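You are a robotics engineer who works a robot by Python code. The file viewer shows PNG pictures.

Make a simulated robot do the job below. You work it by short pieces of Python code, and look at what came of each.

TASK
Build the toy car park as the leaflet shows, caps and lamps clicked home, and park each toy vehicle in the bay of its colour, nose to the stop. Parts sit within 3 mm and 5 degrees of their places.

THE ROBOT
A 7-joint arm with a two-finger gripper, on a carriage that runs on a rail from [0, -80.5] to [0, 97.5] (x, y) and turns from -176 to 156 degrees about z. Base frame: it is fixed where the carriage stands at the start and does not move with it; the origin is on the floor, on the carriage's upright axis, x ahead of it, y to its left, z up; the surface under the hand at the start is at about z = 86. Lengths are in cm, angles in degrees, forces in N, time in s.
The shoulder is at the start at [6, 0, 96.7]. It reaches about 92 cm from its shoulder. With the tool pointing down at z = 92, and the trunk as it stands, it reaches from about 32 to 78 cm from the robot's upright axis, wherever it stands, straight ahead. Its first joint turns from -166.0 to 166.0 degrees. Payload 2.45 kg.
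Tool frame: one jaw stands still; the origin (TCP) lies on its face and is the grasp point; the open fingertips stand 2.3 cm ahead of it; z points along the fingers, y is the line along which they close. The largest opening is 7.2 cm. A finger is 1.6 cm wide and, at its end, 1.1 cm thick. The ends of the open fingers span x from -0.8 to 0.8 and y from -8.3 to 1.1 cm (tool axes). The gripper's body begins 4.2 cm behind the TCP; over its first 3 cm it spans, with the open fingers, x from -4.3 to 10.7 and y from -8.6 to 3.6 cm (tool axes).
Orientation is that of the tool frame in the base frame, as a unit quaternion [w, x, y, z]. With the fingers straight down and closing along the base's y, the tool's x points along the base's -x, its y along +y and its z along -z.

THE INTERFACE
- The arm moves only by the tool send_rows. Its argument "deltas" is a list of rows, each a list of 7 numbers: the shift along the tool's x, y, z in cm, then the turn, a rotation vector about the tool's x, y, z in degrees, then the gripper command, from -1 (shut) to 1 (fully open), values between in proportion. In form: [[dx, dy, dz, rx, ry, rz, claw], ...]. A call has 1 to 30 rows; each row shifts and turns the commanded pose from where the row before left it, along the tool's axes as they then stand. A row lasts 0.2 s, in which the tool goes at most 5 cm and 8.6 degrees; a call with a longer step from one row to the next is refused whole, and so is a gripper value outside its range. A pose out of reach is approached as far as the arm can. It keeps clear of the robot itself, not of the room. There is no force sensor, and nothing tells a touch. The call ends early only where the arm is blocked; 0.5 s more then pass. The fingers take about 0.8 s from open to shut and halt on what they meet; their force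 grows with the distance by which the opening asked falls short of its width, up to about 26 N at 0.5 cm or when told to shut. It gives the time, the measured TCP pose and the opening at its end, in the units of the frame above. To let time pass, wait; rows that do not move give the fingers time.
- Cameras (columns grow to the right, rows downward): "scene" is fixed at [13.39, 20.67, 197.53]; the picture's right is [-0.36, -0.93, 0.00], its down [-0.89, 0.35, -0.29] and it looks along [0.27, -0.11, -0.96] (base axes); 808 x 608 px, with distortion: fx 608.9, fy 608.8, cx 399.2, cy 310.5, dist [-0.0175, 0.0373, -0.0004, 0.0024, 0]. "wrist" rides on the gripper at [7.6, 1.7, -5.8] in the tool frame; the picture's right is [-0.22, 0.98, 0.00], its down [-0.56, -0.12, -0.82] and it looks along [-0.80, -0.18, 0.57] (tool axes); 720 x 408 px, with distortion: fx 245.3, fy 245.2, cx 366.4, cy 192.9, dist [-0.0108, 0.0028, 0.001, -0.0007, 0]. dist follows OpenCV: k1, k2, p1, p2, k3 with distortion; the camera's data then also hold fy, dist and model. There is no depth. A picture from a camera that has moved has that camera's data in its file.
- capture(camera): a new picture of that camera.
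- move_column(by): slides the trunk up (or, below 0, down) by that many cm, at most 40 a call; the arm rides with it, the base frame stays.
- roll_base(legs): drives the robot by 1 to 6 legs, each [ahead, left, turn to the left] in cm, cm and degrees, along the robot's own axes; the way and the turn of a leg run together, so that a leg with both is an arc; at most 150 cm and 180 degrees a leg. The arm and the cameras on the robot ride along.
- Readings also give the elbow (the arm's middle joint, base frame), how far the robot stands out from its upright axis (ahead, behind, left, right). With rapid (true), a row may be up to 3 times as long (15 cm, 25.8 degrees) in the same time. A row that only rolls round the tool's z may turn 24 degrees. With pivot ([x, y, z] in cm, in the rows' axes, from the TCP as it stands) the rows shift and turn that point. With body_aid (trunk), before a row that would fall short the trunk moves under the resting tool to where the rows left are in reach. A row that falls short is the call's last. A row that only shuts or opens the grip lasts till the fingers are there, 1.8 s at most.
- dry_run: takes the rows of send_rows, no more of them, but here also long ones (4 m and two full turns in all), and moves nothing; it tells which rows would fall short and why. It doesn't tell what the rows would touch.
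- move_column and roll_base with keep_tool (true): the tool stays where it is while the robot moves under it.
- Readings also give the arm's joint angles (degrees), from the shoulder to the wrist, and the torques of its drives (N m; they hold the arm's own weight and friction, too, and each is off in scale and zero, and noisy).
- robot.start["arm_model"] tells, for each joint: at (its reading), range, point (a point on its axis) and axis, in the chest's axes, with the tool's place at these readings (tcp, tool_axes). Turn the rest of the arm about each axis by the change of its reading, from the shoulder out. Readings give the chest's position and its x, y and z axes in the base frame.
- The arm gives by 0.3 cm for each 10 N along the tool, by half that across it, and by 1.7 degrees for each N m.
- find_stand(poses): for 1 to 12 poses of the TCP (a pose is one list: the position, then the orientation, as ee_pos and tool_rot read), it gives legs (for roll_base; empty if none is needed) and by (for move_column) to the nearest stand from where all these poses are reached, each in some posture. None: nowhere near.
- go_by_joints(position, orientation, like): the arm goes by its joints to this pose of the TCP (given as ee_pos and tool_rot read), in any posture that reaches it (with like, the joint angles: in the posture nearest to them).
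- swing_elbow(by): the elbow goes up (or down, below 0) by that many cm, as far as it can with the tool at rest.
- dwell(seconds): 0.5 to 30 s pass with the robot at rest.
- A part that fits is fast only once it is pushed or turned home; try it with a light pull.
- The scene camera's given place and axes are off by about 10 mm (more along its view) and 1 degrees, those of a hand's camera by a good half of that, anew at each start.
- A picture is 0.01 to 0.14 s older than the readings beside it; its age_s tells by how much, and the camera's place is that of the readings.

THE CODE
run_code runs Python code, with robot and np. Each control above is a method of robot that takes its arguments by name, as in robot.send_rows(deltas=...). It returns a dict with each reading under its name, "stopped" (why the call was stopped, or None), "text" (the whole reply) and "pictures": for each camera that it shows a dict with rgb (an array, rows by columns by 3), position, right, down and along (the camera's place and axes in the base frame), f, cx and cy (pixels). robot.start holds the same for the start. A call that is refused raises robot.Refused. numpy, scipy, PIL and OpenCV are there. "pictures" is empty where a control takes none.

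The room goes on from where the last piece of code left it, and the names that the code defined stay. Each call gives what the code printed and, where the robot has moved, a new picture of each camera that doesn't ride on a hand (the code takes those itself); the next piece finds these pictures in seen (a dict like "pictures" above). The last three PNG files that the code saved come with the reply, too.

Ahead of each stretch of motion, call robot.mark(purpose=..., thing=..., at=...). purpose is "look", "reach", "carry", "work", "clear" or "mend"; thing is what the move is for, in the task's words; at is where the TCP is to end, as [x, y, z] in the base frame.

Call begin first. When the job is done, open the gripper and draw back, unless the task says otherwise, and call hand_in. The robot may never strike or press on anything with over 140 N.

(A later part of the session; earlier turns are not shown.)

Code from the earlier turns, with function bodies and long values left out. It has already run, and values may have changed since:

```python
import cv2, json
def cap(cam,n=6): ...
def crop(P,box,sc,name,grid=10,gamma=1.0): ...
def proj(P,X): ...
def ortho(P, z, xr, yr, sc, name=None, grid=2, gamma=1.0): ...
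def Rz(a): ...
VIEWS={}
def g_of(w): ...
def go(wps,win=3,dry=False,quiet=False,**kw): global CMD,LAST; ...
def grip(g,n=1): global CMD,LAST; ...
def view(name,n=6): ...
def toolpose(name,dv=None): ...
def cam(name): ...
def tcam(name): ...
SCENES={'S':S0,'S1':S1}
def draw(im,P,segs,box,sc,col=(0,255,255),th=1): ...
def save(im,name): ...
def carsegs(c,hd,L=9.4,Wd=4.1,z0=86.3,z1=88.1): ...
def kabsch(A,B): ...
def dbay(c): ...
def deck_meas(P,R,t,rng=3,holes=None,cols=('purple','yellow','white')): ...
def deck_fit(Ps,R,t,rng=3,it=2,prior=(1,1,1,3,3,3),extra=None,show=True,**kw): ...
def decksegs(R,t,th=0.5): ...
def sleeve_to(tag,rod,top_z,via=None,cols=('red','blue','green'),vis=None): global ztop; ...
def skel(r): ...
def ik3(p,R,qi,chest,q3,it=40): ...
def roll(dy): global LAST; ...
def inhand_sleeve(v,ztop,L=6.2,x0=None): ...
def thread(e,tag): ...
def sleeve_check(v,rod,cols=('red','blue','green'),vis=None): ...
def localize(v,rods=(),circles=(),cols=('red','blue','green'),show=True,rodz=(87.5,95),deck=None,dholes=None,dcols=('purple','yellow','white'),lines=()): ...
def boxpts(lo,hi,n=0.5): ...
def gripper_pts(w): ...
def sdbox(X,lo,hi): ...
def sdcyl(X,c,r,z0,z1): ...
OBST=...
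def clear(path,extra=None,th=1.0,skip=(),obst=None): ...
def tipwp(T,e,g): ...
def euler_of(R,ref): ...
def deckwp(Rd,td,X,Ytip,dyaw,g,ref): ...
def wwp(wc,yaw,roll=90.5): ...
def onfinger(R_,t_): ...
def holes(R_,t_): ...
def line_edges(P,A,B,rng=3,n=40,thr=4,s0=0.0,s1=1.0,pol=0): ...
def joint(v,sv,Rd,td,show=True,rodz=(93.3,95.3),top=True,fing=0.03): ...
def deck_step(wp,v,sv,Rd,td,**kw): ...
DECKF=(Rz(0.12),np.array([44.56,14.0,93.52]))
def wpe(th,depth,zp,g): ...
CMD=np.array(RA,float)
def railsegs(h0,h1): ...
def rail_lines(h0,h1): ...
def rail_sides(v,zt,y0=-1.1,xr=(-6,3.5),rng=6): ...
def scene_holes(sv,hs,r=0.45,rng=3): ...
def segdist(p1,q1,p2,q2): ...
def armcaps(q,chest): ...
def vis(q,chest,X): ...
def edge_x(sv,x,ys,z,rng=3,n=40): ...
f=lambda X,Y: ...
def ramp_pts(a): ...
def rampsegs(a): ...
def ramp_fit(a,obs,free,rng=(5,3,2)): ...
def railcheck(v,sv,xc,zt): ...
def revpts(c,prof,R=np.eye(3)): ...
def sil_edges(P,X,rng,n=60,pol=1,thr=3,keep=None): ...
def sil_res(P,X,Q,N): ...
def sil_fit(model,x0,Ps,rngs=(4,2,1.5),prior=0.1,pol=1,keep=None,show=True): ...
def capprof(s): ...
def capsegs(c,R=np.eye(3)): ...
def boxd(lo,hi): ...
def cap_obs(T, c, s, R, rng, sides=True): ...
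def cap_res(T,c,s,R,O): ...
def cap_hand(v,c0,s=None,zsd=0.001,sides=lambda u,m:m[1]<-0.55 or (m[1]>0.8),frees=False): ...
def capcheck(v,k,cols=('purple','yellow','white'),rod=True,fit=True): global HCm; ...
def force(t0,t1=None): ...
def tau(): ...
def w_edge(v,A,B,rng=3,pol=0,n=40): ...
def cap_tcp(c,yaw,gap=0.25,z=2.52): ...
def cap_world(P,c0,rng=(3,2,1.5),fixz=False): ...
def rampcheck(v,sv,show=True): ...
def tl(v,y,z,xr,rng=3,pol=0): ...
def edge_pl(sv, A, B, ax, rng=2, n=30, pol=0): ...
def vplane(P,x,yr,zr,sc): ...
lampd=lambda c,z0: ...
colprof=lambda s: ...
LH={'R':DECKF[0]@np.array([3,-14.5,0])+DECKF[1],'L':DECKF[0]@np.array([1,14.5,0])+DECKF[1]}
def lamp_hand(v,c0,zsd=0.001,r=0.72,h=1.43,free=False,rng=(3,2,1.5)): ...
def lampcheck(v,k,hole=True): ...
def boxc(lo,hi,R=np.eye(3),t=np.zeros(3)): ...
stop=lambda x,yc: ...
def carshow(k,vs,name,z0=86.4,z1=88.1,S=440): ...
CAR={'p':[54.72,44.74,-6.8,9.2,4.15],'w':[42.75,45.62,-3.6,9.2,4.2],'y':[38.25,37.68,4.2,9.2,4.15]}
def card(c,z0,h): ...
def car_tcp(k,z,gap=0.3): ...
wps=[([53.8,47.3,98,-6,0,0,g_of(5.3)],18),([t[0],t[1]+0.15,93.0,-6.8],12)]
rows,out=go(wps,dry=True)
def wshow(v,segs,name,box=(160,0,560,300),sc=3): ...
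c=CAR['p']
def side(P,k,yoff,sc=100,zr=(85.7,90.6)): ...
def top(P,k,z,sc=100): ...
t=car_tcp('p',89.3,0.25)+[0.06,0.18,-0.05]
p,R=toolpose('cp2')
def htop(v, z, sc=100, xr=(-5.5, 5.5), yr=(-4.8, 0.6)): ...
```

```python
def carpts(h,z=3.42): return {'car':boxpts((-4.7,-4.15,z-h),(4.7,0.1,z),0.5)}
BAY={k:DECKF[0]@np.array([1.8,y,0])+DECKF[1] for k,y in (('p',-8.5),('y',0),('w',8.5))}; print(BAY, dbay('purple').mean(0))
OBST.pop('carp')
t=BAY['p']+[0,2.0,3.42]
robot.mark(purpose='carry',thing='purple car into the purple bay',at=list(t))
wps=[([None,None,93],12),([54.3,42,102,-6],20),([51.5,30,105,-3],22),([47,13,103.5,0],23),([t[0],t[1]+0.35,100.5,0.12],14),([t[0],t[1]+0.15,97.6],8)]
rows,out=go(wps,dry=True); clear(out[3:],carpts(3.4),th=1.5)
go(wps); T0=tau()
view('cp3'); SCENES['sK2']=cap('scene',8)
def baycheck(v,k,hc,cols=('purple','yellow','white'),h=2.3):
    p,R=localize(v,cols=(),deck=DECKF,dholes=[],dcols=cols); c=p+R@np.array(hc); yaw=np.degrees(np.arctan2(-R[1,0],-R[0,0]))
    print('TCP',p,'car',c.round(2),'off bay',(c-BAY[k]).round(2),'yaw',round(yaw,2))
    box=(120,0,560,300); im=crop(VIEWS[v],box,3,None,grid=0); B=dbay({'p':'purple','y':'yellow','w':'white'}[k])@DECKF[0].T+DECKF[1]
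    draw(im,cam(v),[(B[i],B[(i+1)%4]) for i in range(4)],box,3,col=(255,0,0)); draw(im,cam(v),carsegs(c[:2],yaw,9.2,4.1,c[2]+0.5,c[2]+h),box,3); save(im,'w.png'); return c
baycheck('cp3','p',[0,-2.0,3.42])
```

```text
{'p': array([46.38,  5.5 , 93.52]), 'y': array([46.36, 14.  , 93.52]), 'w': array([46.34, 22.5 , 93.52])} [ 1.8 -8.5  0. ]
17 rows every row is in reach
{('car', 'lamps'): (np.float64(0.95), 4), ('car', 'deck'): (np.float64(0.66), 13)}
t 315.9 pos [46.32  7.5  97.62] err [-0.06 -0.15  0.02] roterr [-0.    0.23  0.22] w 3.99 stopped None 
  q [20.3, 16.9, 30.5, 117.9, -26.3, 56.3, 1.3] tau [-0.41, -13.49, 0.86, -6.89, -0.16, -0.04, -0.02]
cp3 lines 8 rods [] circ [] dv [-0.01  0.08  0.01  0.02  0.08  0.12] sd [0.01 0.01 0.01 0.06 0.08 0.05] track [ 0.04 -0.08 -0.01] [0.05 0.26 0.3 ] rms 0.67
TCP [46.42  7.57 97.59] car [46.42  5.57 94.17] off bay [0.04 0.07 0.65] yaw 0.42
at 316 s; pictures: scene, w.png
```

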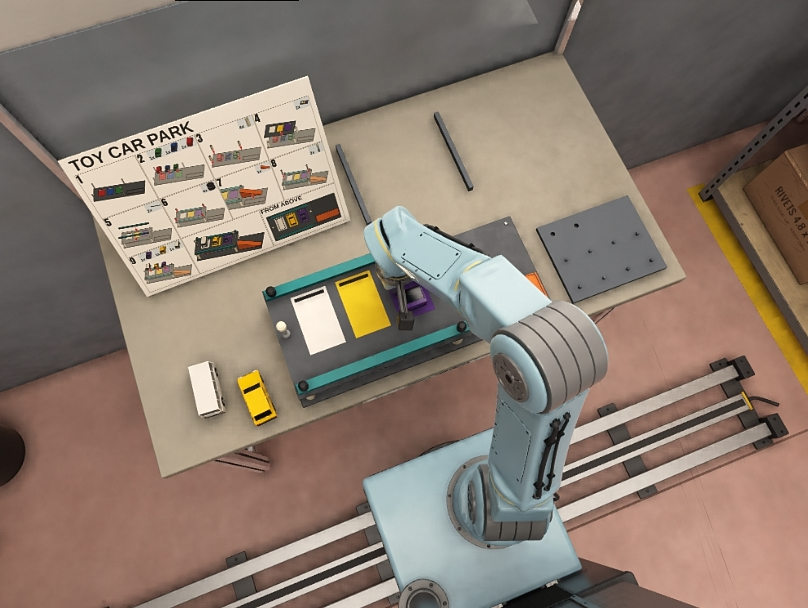

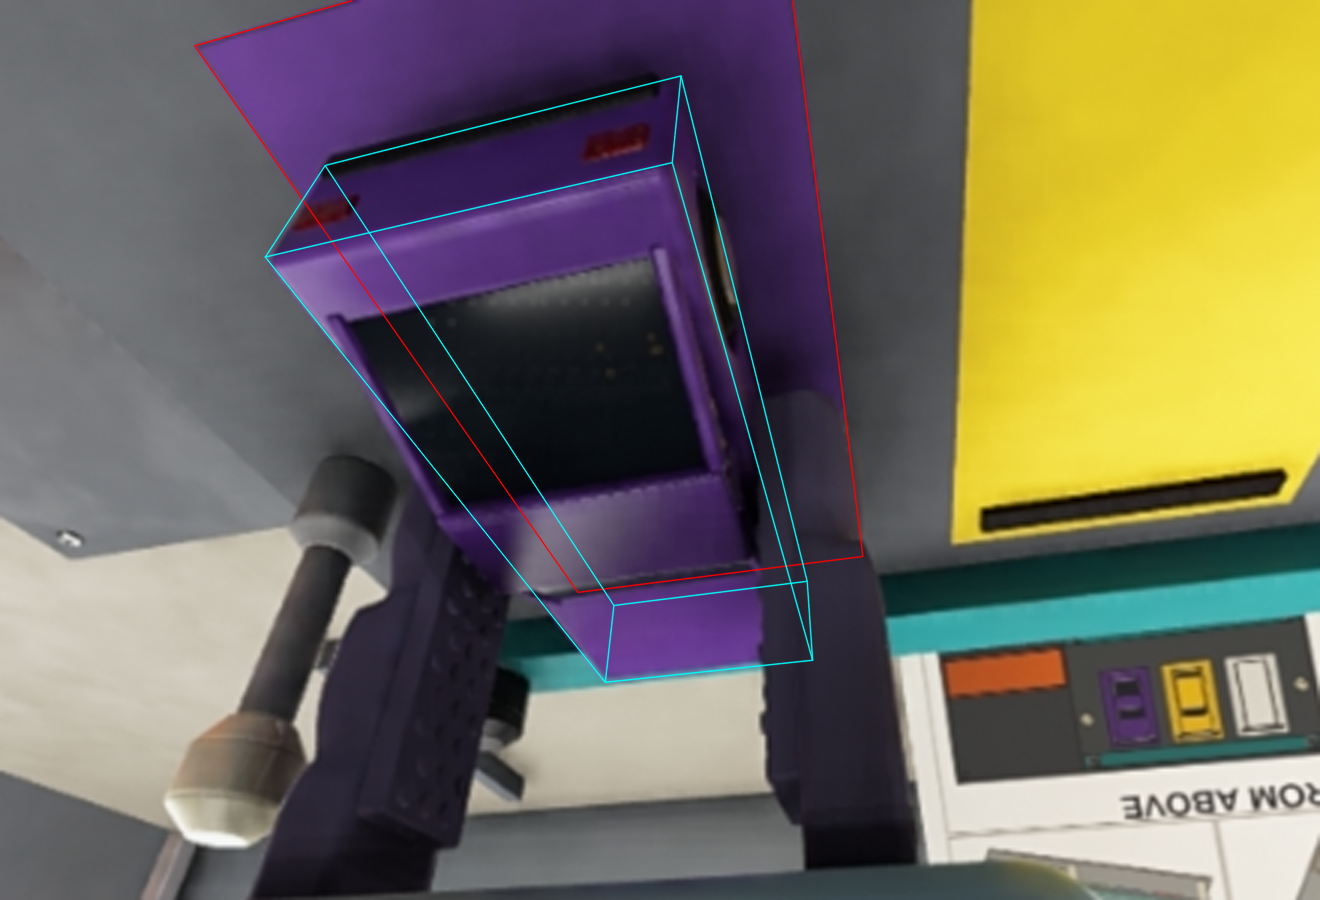

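```python
go([([CMD[0]-0.03,CMD[1]-0.04,96.9,0.0],2)],win=2); force(T0)
view('cp4'); baycheck('cp4','p',[0,-2.0,3.42])
```

```text
t 317.0 pos [46.4   7.32 96.88] err [ 0.05 -0.29 -0.02] roterr [0.11 0.11 0.34] w 3.99 stopped None 
  q [20.0, 17.4, 30.2, 118.5, -26.4, 55.0, 2.1] tau [-1.0, -13.03, 1.05, -7.1, -0.27, 0.06, 0.07]
force on hand [ 0.2  0.1 -0.1] Fz only 0.1 dtau [-0.59  0.46  0.19 -0.21 -0.11  0.1   0.09]
cp4 lines 8 rods [] circ [] dv [0.02 0.12 0.03 0.01 0.19 0.13] sd [0.01 0.01 0.01 0.06 0.11 0.05] track [ 0.05 -0.11  0.03] [0.06 0.26 0.43] rms 0.91
TCP [46.39  7.51 96.93] car [46.39  5.51 93.51] off bay [ 0.02  0.01 -0.01] yaw 0.43
at 317 s; pictures: scene, w.png
```

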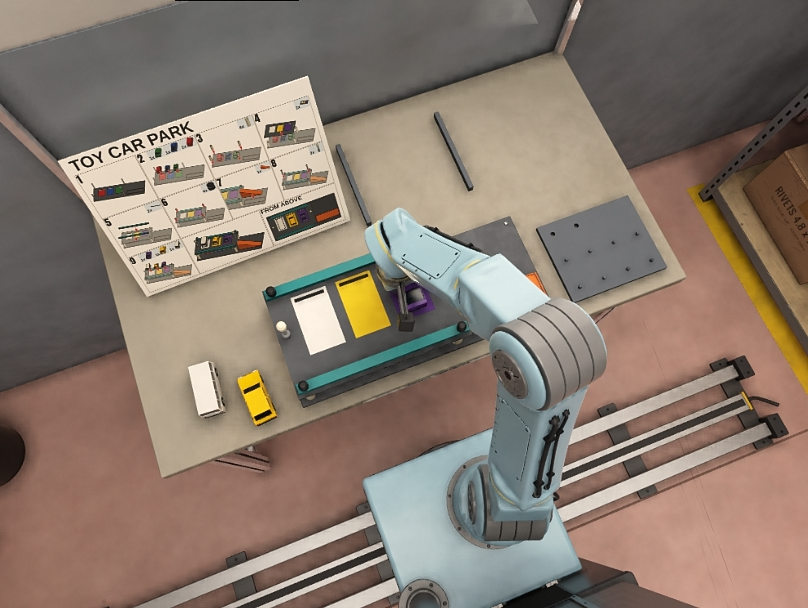

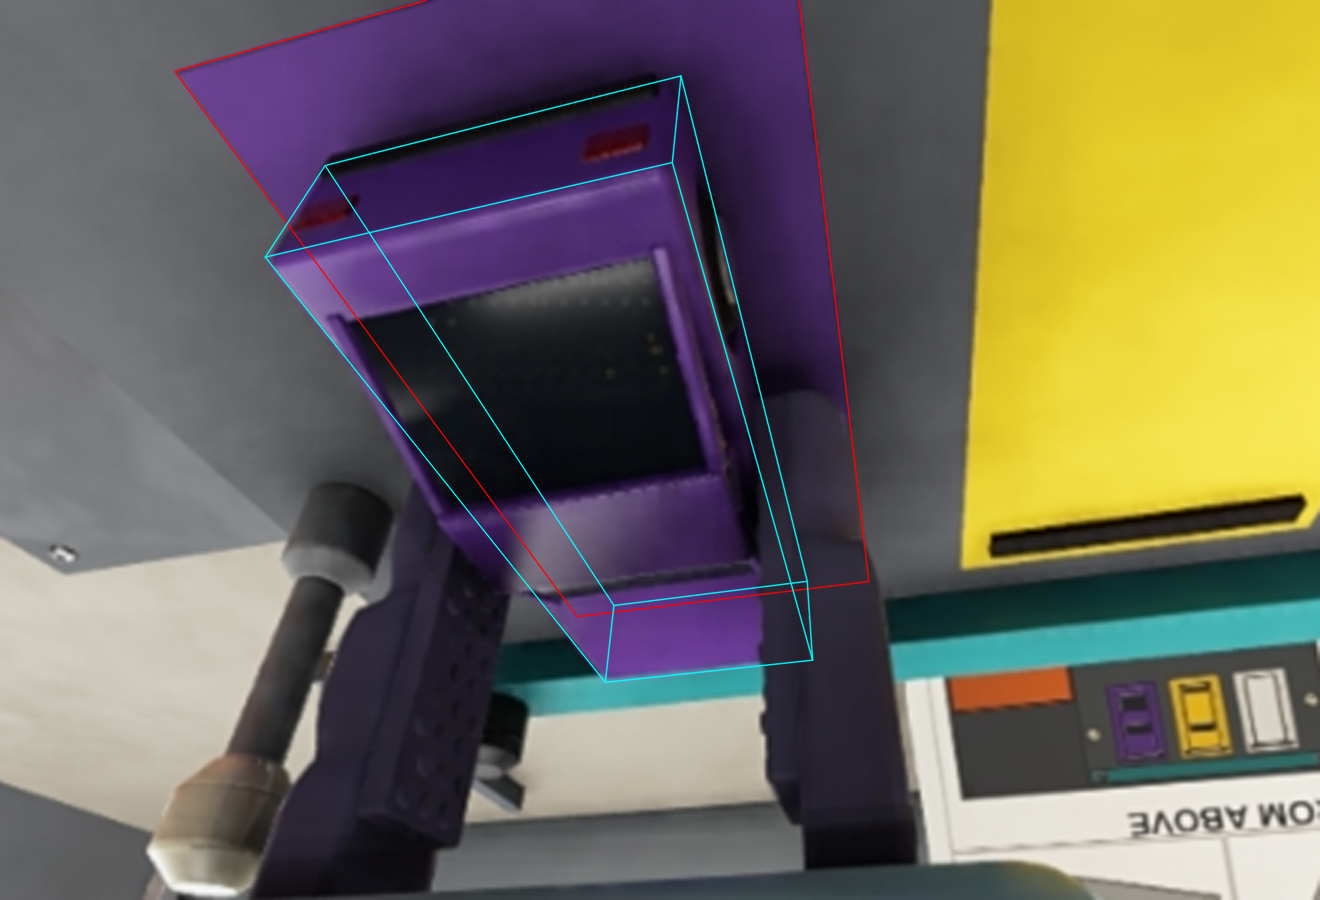

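```python
robot.mark(purpose='clear',thing='purple car',at=[46.36,7.8,101])
go([([None,None,96.86],2,40,0.2),([None,None,None,None,None,None,g_of(4.65)],5,40,0.2),([None,CMD[1]+0.25],5,40,0.5),([None,None,101.2],10)],win=2)
view('cp5'); SCENES['sK3']=cap('scene',10)
p,R=localize('cp5',cols=(),deck=DECKF,dholes=[])
wshow('cp5',carsegs(BAY['p'][:2],0.12,9.2,4.1,94.0,95.8),'w.png')
save(np.vstack([top(cam('sK3'),'y',88.1),top(cam('p4'),'y',88.1)]),'c.png')
save(np.vstack([top(cam('sK3'),'w',90.3),top(cam('w3'),'w',90.3)]),'o.png')
```

```text
t 319.2 pos [ 46.23   7.79 101.34] err [-0.12 -0.07  0.14] roterr [-0.11  0.11 -0.23] w 4.59 stopped None 
  q [20.8, 13.6, 30.9, 114.6, -25.7, 63.4, -2.7] tau [-0.64, -12.18, 0.59, -7.46, -0.23, -0.14, 0.03]
cp5 lines 8 rods [] circ [] dv [ 0.03  0.09 -0.01 -0.06 -0.04 -0.04] sd [0.03 0.01 0.01 0.06 0.09 0.07] track [-0.06 -0.06  0.1 ] [-0.09  0.12 -0.28] rms 0.67
at 319 s; pictures: scene, w.png, c.png, o.png
```

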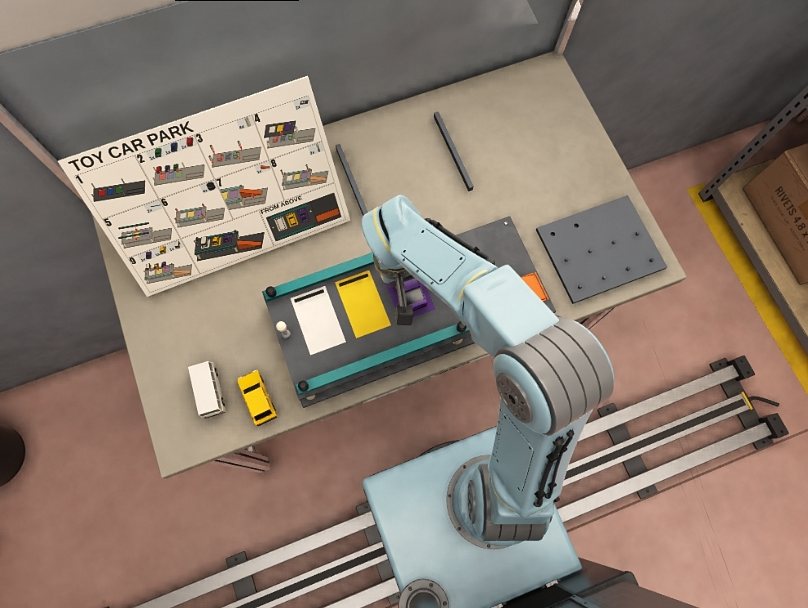

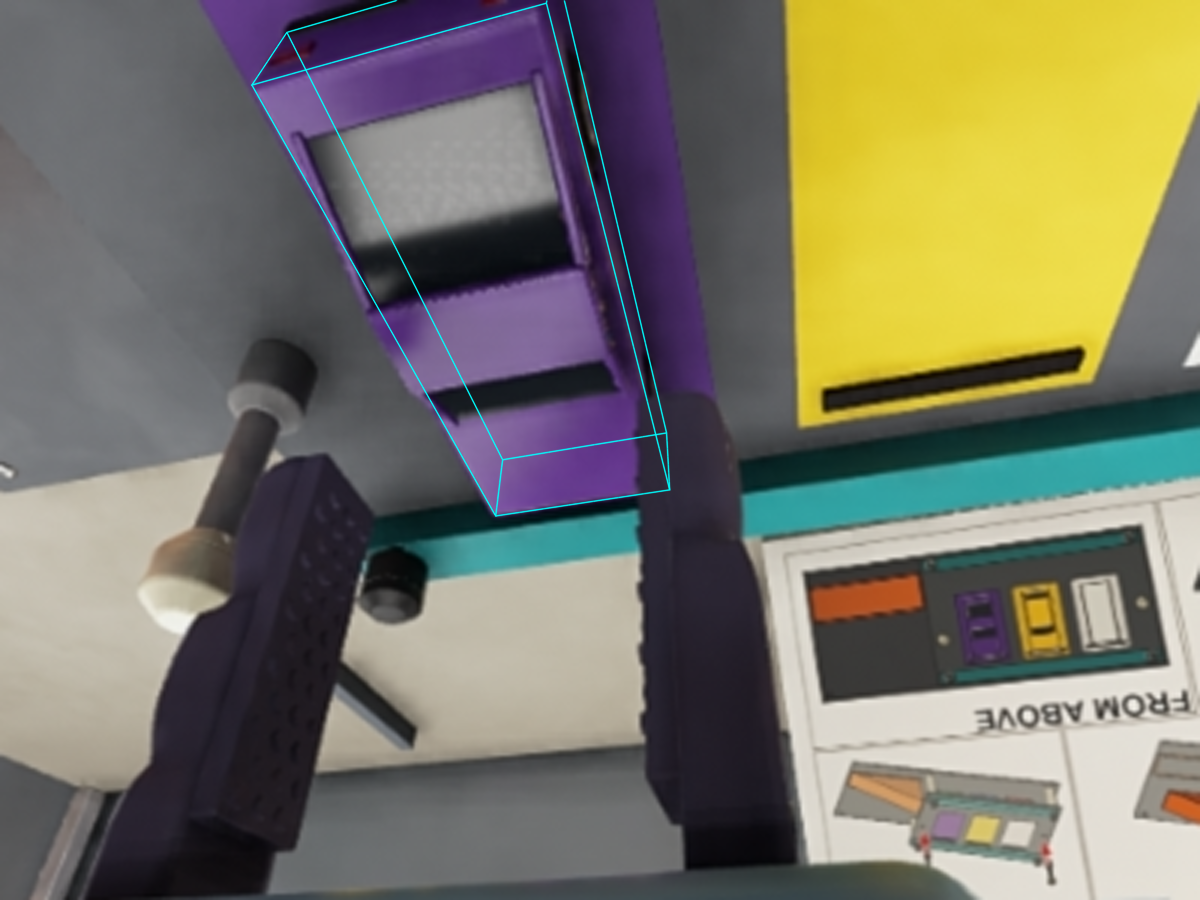

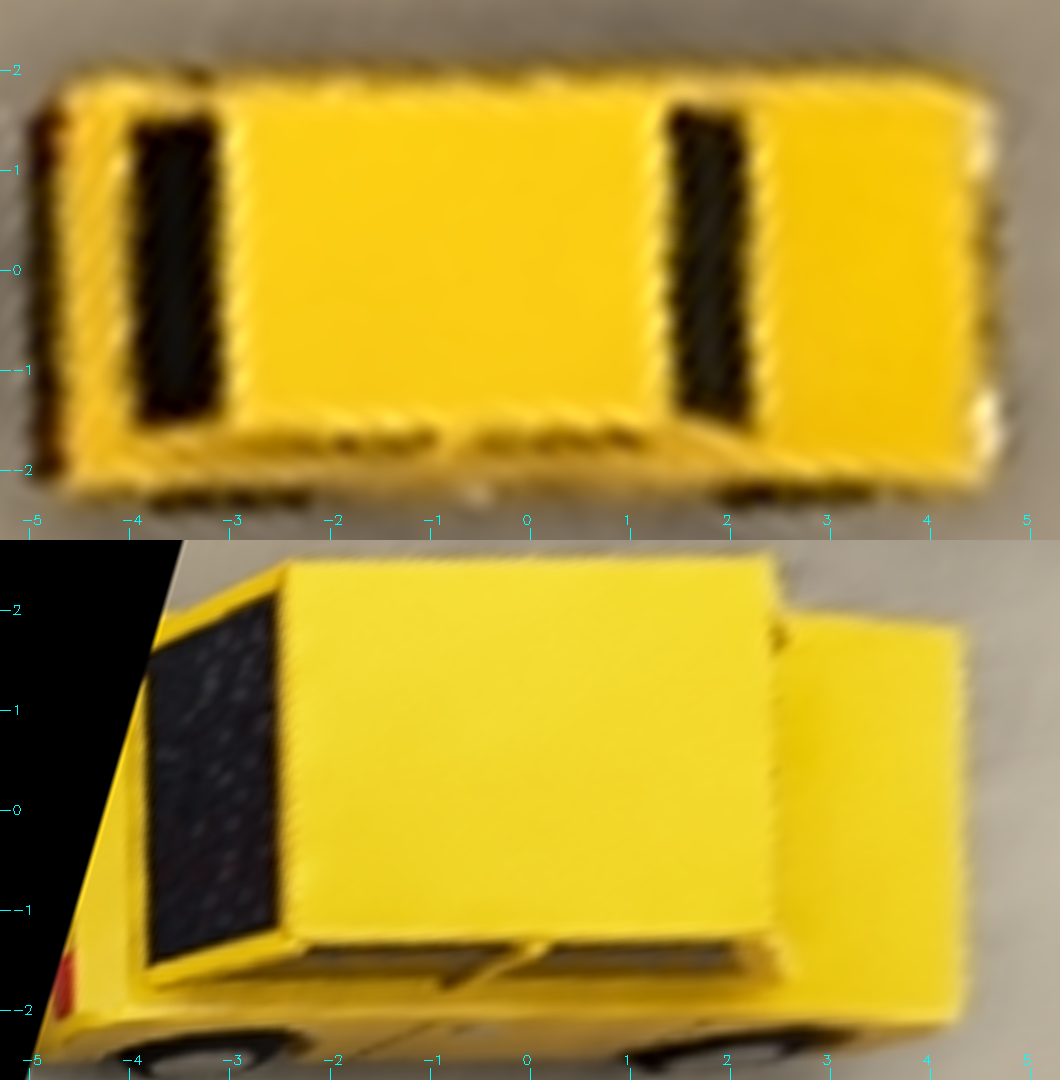

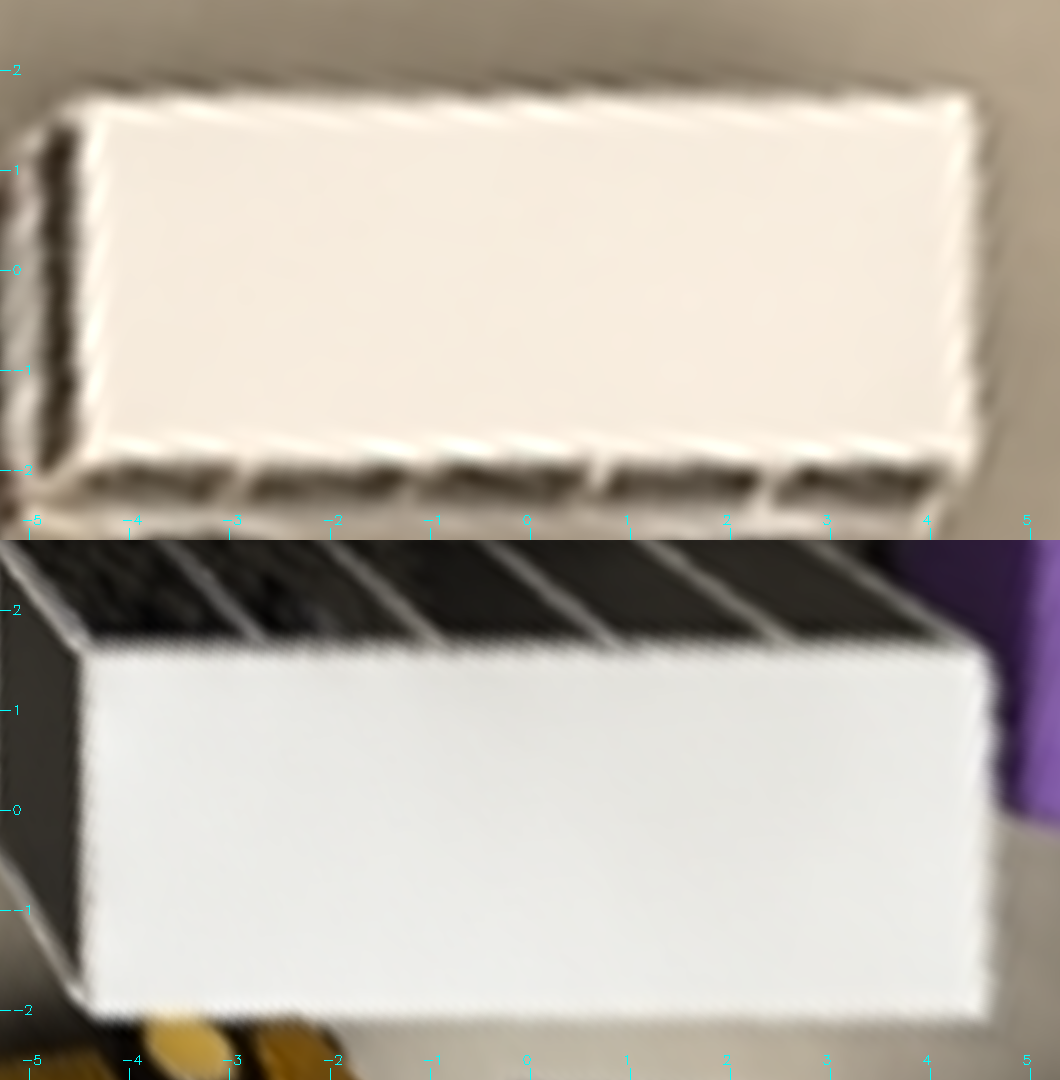

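```python
CAR['y']=[38.25,37.63,4.5,9.2,4.1]; CAR['w']=[42.72,45.54,-3.6,9.2,4.15]
for k,h in (('w',4.5),('y',3.7)): OBST['car'+k]=card(CAR[k],85.92,h)
OBST['carp']=card([*BAY['p'][:2],0],93.52,3.4)
t=car_tcp('y',89.2,0.3)+[0.03,0.17,-0.05]
robot.mark(purpose='reach',thing='yellow car',at=list(t))
wps=[([44,14,103,1],20),([39.5,31,102.5,3,0,0,g_of(5.3)],23),([t[0],t[1]+0.2,97.5,4.5],18),([t[0],t[1],92.8],12)]
rows,out=go(wps,dry=True); clear(out,th=1.5)
go(wps); view('cy0'); SCENES['sK4']=cap('scene',10); p,R=toolpose('cy0'); print(p)
save(htop('cy0',p[2]-88.1),'w.png')
save(ortho(cam('sK4'),95.8,(39,54),(0,11),70,None,grid=1),'o.png')
```

```text
13 rows every row is in reach
{('ffinger', 'cary'): (np.float64(0.95), 12), ('mfinger', 'cary'): (np.float64(1.08), 12)}
t 322.2 pos [37.89 39.95 92.9 ] err [-0.21 -0.19  0.1 ] roterr [ 0.01 -0.23 -0.03] w 5.31 stopped None 
  q [-22.7, 31.8, 35.6, 106.8, -39.4, 57.0, 50.6] tau [-0.37, -17.66, 2.39, -6.26, -0.05, -0.02, 0.04]
[37.96 39.97 92.86]
at 322 s; pictures: scene, w.png, o.png
```

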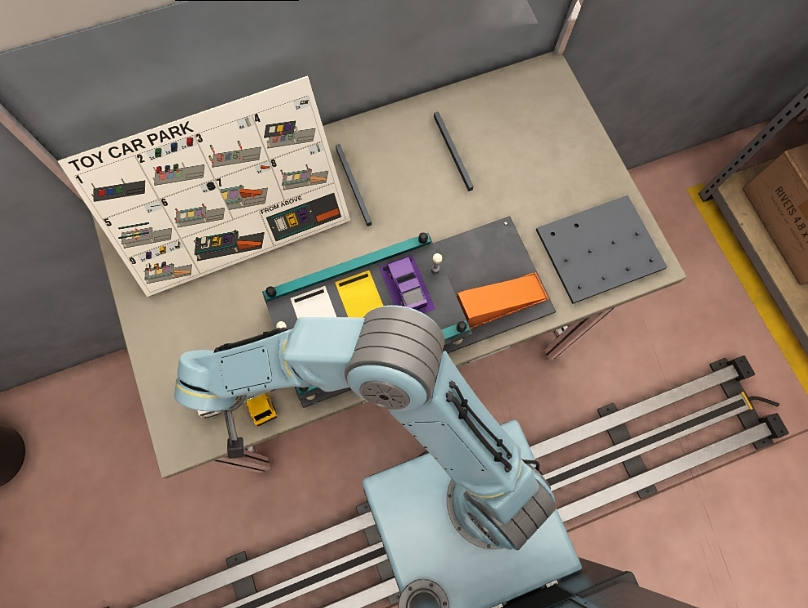

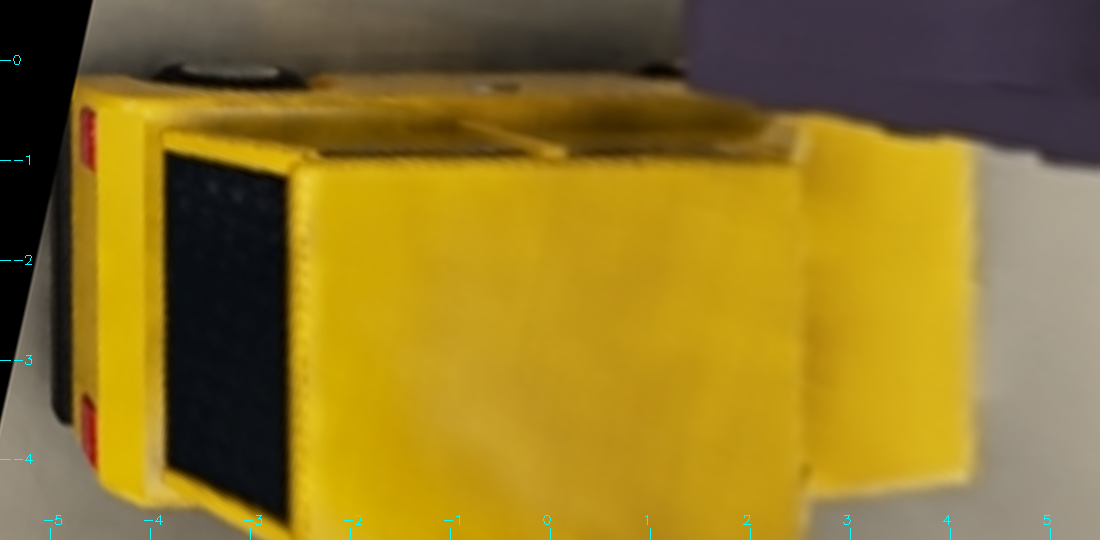

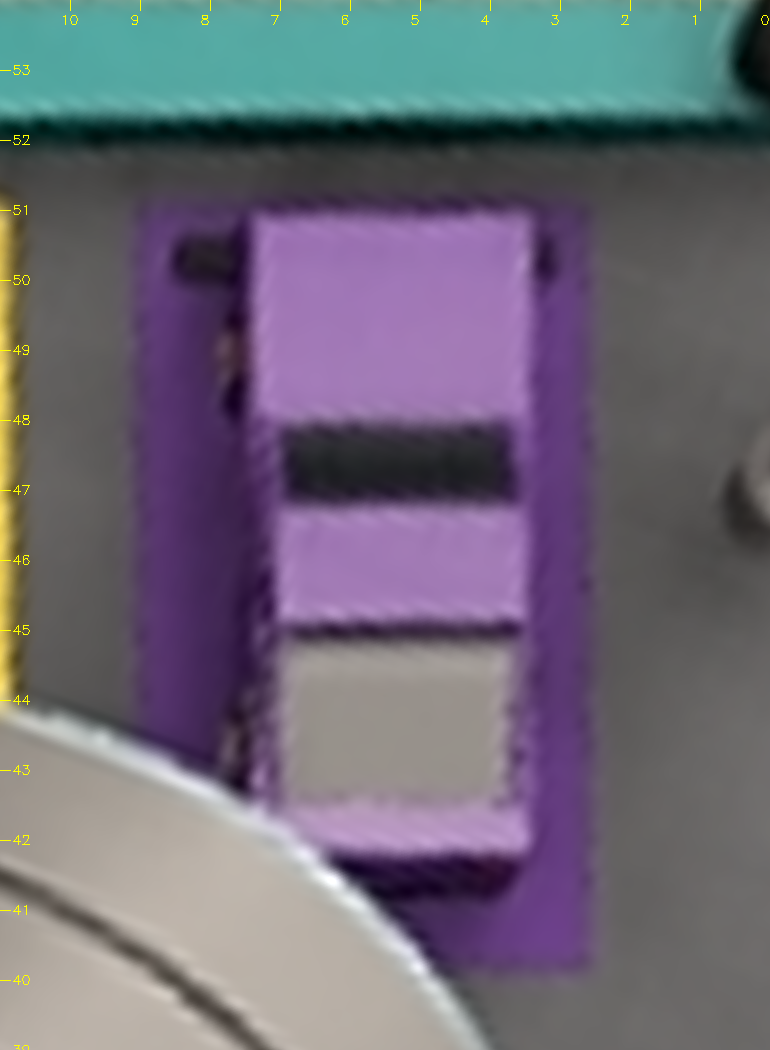

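```python
go([([t[0]+0.05,t[1]-0.06,t[2]],7)],win=2)
view('cy1'); grip(-1); view('cy2'); p,R=toolpose('cy2'); print(p); SCENES['sK5']=cap('scene',10)
save(np.vstack([htop('cy2',p[2]-88.1),htop('cy2',p[2]-86.45)]),'w.png')
save(np.vstack([side(cam('p4'),'y',-2.05,zr=(85.7,90)),side(cam('b1'),'y',2.05,zr=(85.7,90)),side(cam('w3'),'y',2.05,zr=(85.7,90))]),'o.png')
```

```text
t 323.2 pos [38.11 39.99 89.39] err [-0.04 -0.09  0.24] roterr [ 0.   -0.11 -0.03] w 5.31 stopped None 
  q [-24.4, 35.0, 33.3, 108.5, -40.5, 51.5, 54.4] tau [-0.88, -18.96, 2.75, -5.67, -0.18, 0.06, 0.04]
t 324.3 pos [38.09 39.96 89.26] err [-0.06 -0.12  0.11] roterr [ 0.22  0.12 -0.03] w 3.96 stopped None 
  q [-24.1, 35.0, 33.6, 108.4, -40.2, 51.7, 54.0] tau [-1.04, -18.16, 2.59, -5.88, -0.15, 0.15, 0.06]
[38.1  39.96 89.27]
at 324 s; pictures: scene, w.png, o.png
```

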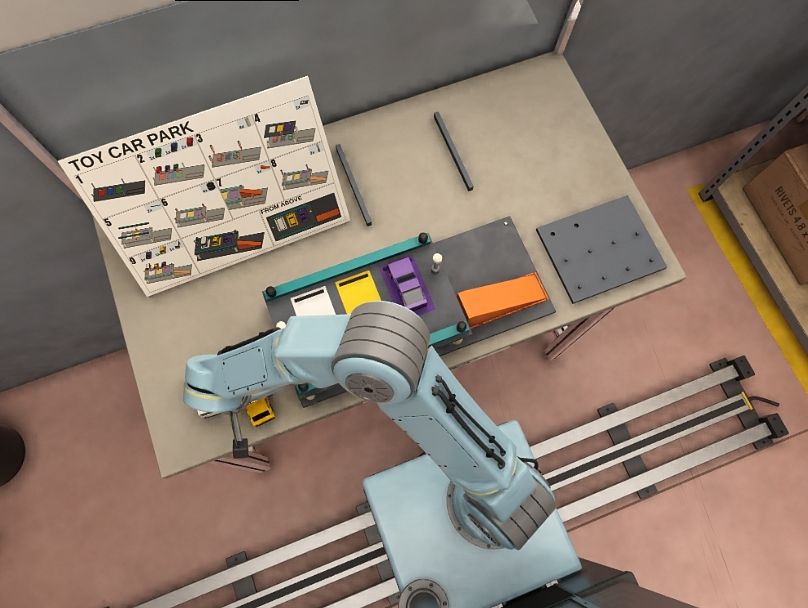

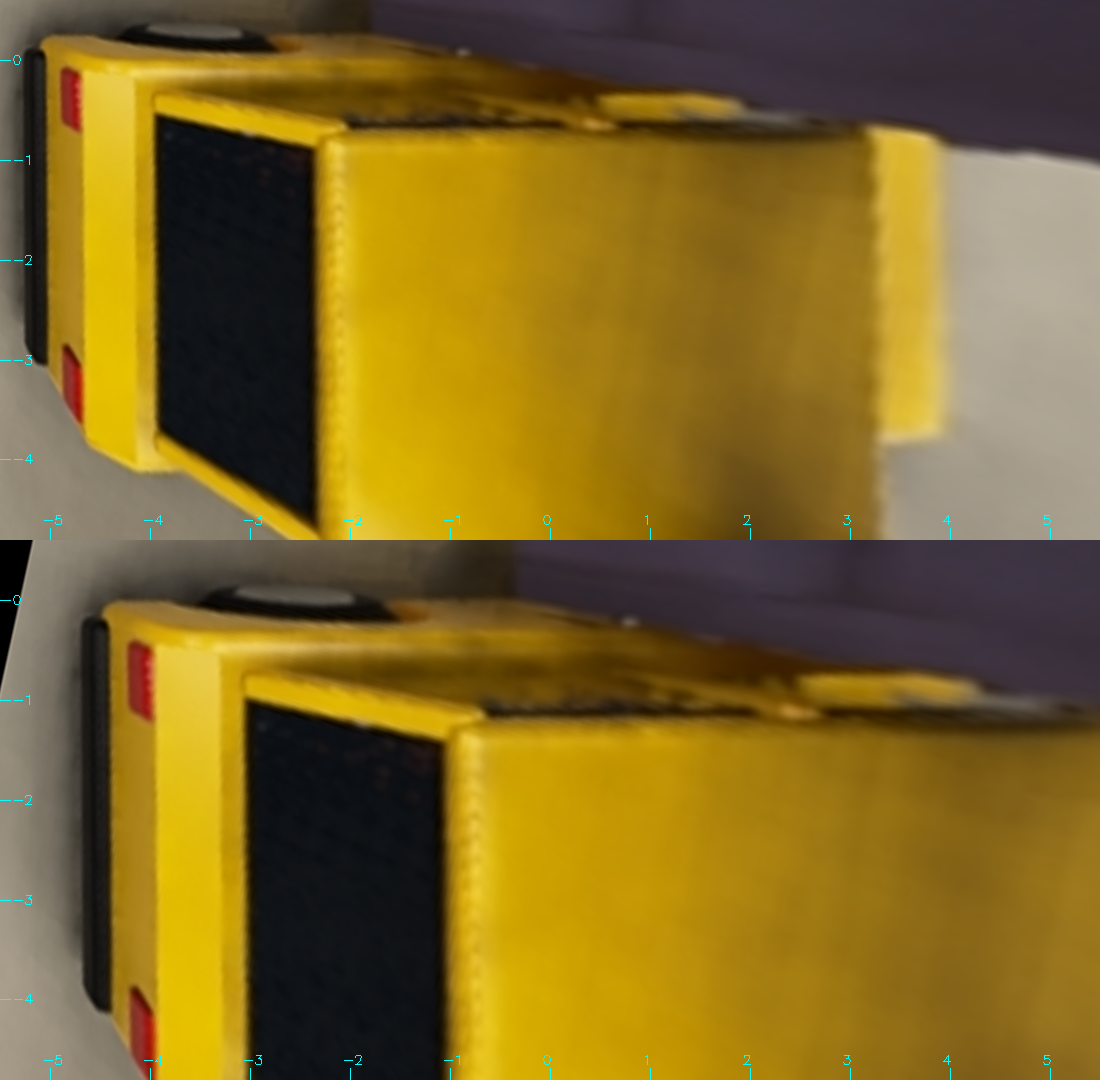

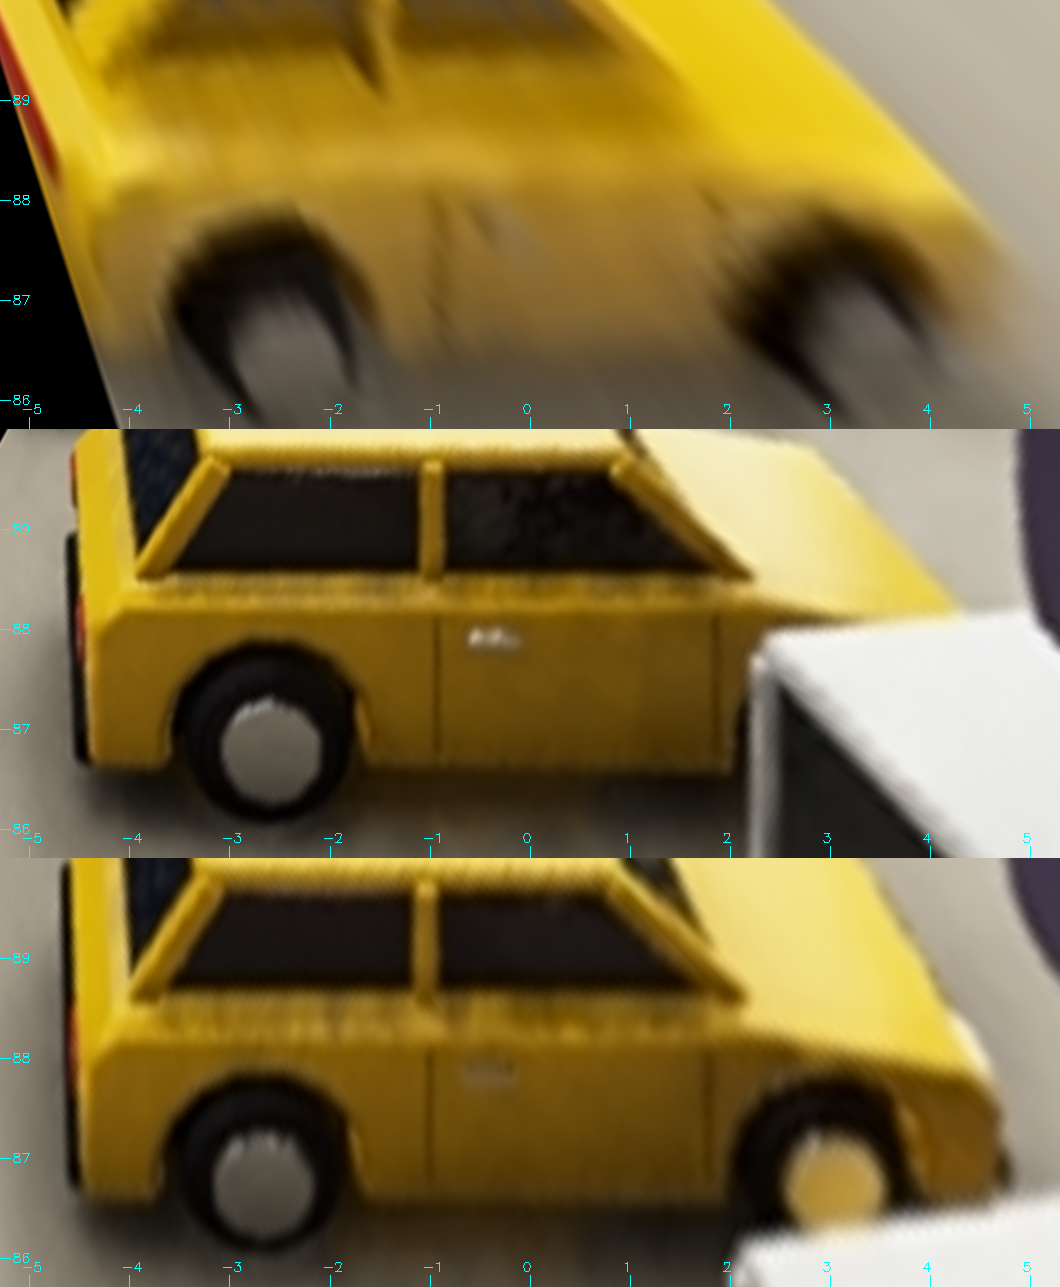

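```python
OBST.pop('cary')
t=BAY['y']+[0.02,1.98,3.33]
robot.mark(purpose='carry',thing='yellow car into the yellow bay',at=list(t))
wps=[([None,None,93],12),([38.1,38.5,101.5,4],20),([38.6,28,103.5,3],22),([44.5,18.5,102,0.5],22),([t[0]-0.1,t[1]+0.25,99.8,0.1],14),([t[0]-0.03,t[1]+0.12,97.5],8)]
rows,out=go(wps,dry=True); clear(out[3:],carpts(3.8,3.33),th=1.5)
go(wps); T0=tau()
view('cy3'); baycheck('cy3','y',[0.02,-1.98,3.33])
```

```text
14 rows every row is in reach
{('car', 'lamps'): (np.float64(1.18), 3), ('car', 'deck'): (np.float64(0.65), 10)}
t 327.6 pos [46.33 15.95 97.51] err [-0.02 -0.15  0.01] roterr [0.34 0.11 0.13] w 3.96 stopped None 
  q [9.7, 19.3, 32.4, 115.1, -28.3, 57.4, 14.0] tau [-1.25, -14.06, 1.43, -6.69, -0.05, -0.08, 0.04]
cy3 lines 9 rods [] circ [] dv [-0.02  0.05 -0.02  0.   -0.01 -0.  ] sd [0.01 0.01 0.01 0.05 0.07 0.04] track [ 0.06 -0.08  0.03] [0.36 0.1  0.16] rms 1.32
TCP [46.41 16.02 97.53] car [46.4  14.06 94.19] off bay [0.04 0.06 0.67] yaw 0.26
at 328 s; pictures: scene, w.png
```

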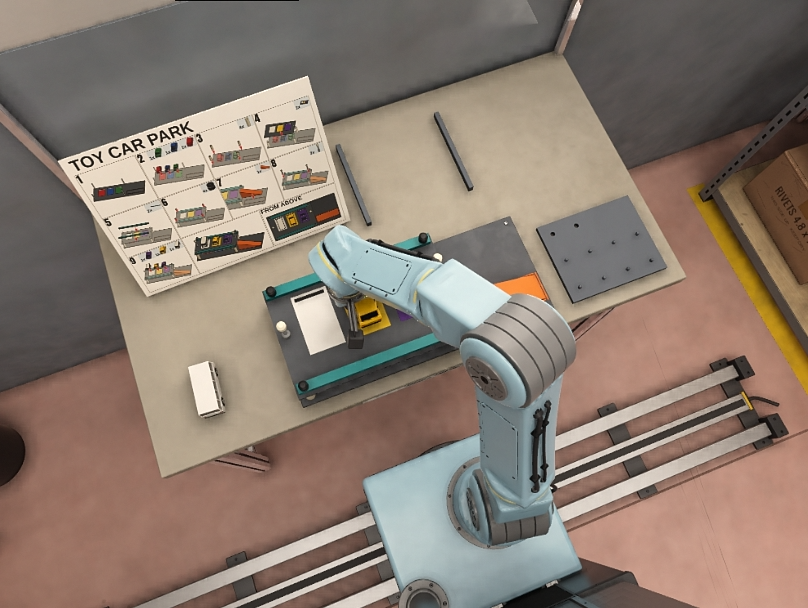

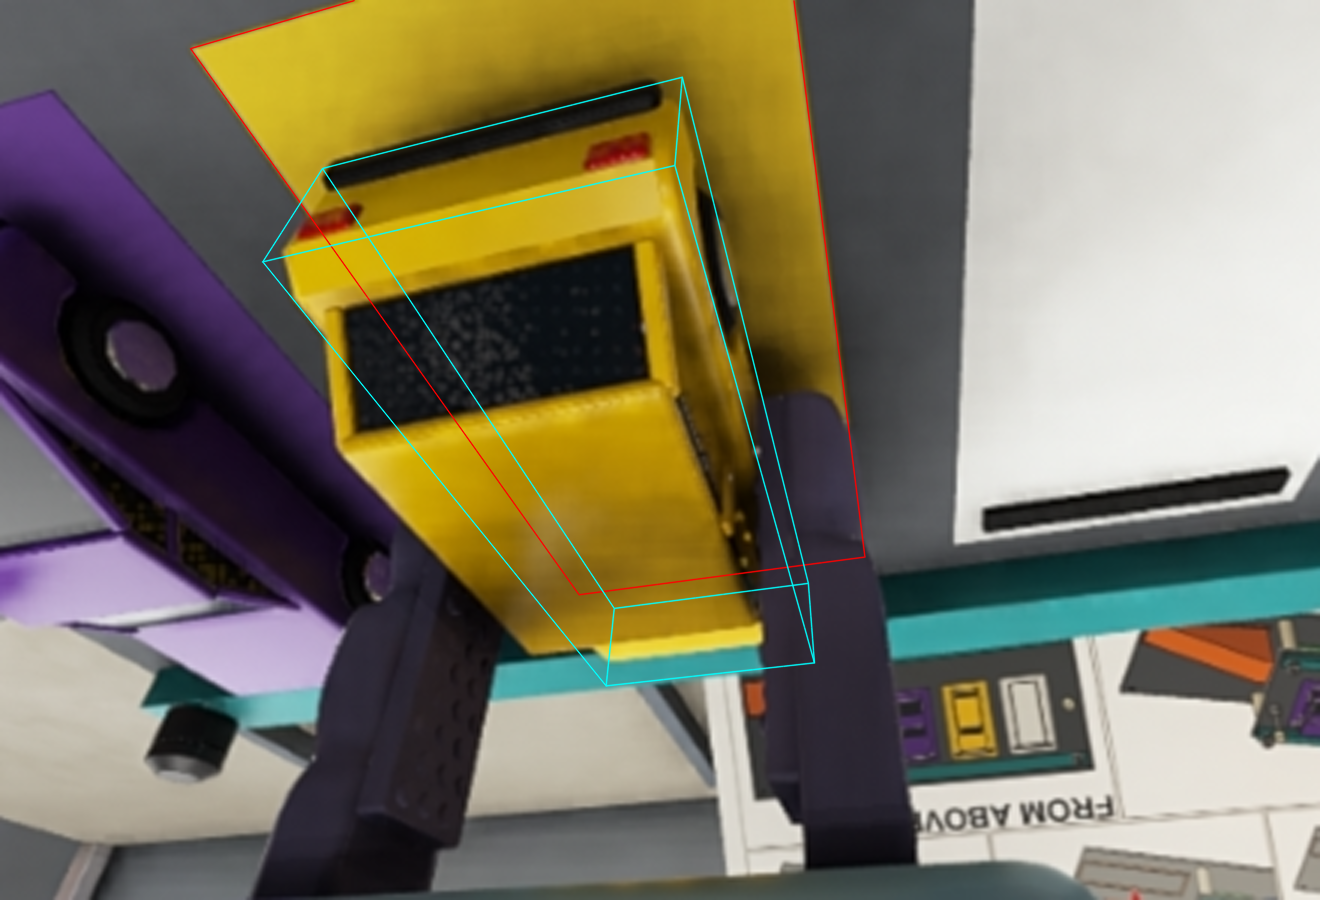

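```python
go([([CMD[0]-0.06,CMD[1]-0.04,96.79],2)],win=2); force(T0)
view('cy4'); c=baycheck('cy4','y',[0.0,-1.98,3.33])
```

```text
t 328.6 pos [46.35 16.02 96.91] err [ 0.06 -0.04  0.12] roterr [ 0.23 -0.11  0.01] w 3.96 stopped None 
  q [9.4, 19.6, 32.0, 115.9, -28.5, 55.9, 15.1] tau [-0.93, -13.34, 0.96, -5.81, -0.15, 0.02, 0.03]
force on hand [0.4 1.  2.2] Fz only 2.8 dtau [ 0.32  0.72 -0.47  0.88 -0.1   0.1  -0.01]
cy4 lines 9 rods [] circ [] dv [ 0.01  0.04 -0.   -0.05  0.02  0.12] sd [0.01 0.01 0.01 0.04 0.07 0.04] track [ 0.06 -0.09  0.13] [ 0.18 -0.2   0.13] rms 0.62
TCP [46.35 15.98 96.92] car [46.37 14.01 93.59] off bay [0.01 0.   0.07] yaw 0.23
at 329 s; pictures: scene, w.png
```

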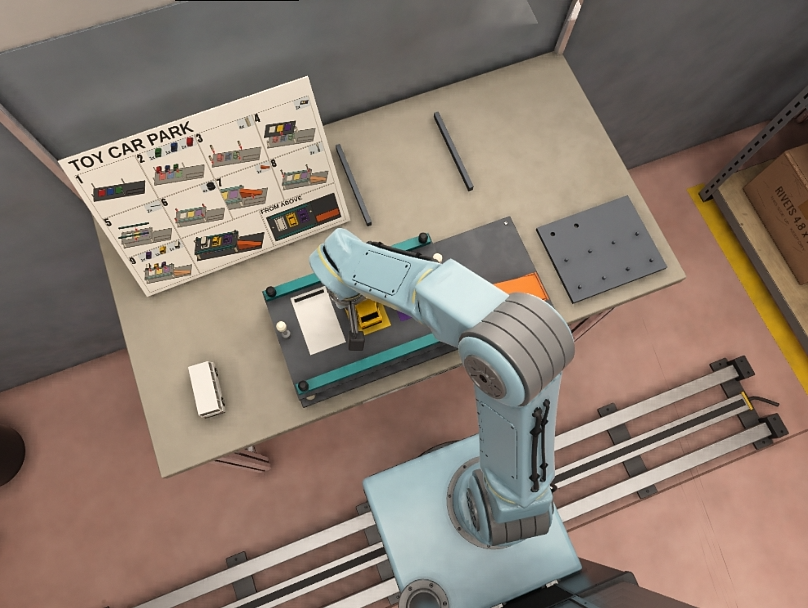

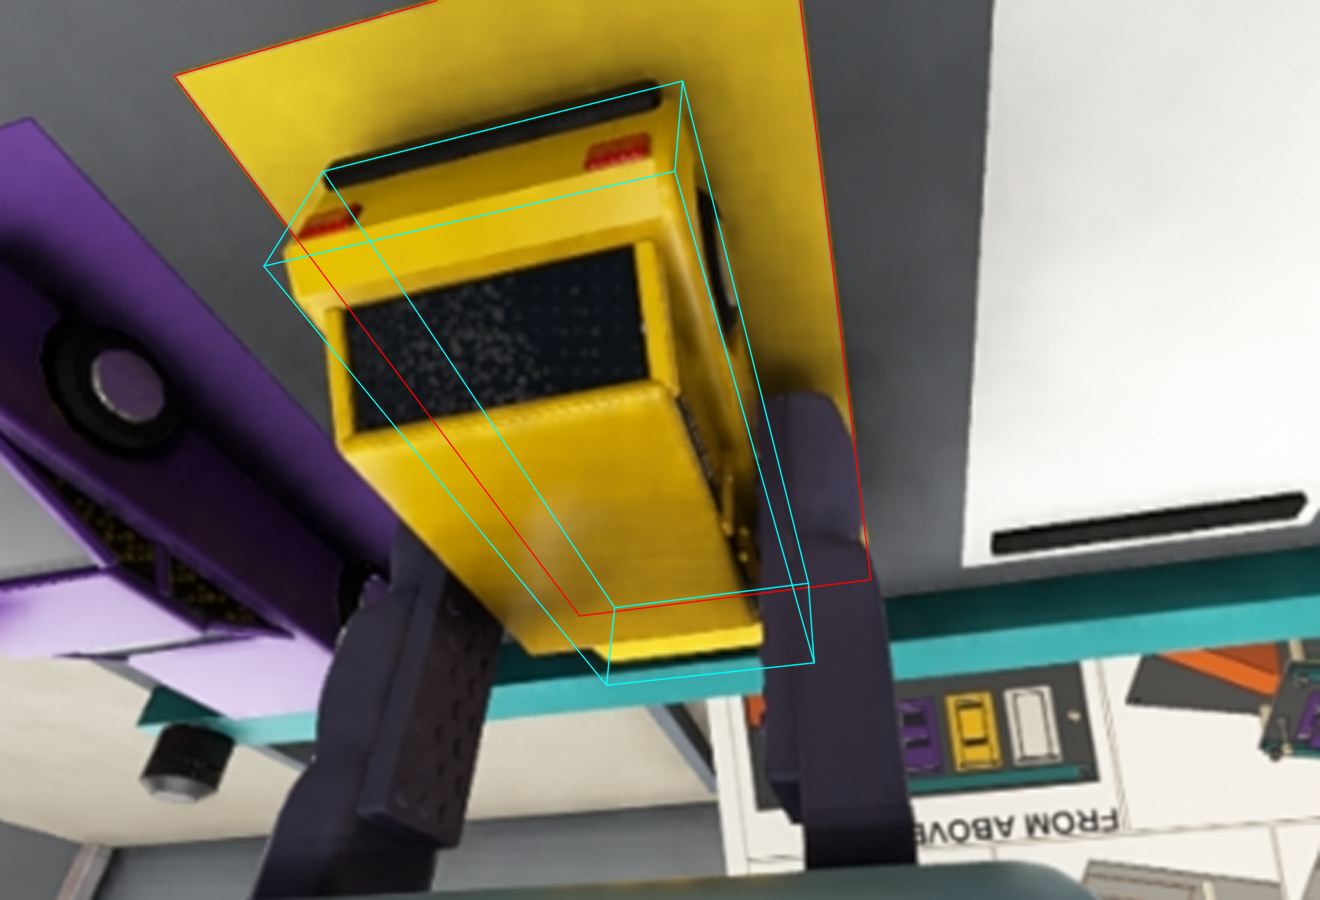

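```python
robot.mark(purpose='clear',thing='yellow car',at=[46.3,16.3,101.2])
go([([None,None,96.84,None,None,None,g_of(4.65)],5,40,0.2),([None,CMD[1]+0.25],5,40,0.5),([None,None,101.4],10)],win=2)
view('cy5'); localize('cy5',cols=(),deck=DECKF,dholes=[])
wshow('cy5',carsegs(BAY['y'][:2],0.12,9.2,4.1,94.0,95.8),'c.png')
OBST['cary']=card([*BAY['y'][:2],0],93.52,3.9)
t=car_tcp('w',89.3,0.3)+[0.08,0.17,-0.08]
robot.mark(purpose='reach',thing='white bus',at=list(t))
wps=[([43.5,21,104.2,-1],20),([41.8,35,103.8,-2,0,0,g_of(5.3)],23),([t[0],t[1]-0.6,98.5,-3.6],20),([t[0],t[1],93.8],12)]
rows,out=go(wps,dry=True); clear(out,th=1.5)
go(wps); view('cw0'); SCENES['sK6']=cap('scene',10); p,R=toolpose('cw0'); print(p)
save(np.vstack([htop('cw0',p[2]-90.35),htop('cw0',p[2]-88.2)]),'w.png')
save(np.vstack([side(cam('p4'),'w',-2.05),side(cam('w3'),'w',2.05)]),'o.png')
```

```text
t 330.8 pos [ 46.31  16.23 101.51] err [ 0.02 -0.08  0.11] roterr [ 0.23 -0.23  0.01] w 4.59 stopped None 
  q [10.3, 15.7, 32.9, 111.8, -27.7, 64.4, 9.7] tau [-0.7, -13.0, 1.28, -7.33, -0.16, 0.04, -0.02]
cy5 lines 8 rods [] circ [] dv [-0.03  0.05 -0.03 -0.04 -0.01 -0.02] sd [0.02 0.01 0.01 0.06 0.09 0.05] track [ 0.   -0.06  0.1 ] [ 0.2  -0.32  0.04] rms 0.59
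12 rows every row is in reach
{('ffinger', 'carw'): (np.float64(1.15), 11), ('mfinger', 'carw'): (np.float64(1.24), 11)}
t 333.5 pos [42.97 47.79 93.88] err [ 0.02 -0.29  0.08] roterr [ 0.23 -0.12  0.16] w 5.33 stopped None 
  q [-29.9, 42.0, 33.5, 84.9, -44.7, 71.1, 52.6] tau [-0.42, -21.66, 3.49, -6.73, -0.05, -0.05, 0.03]
[42.98 47.81 93.84]
at 334 s; pictures: scene, c.png, w.png, o.png
```

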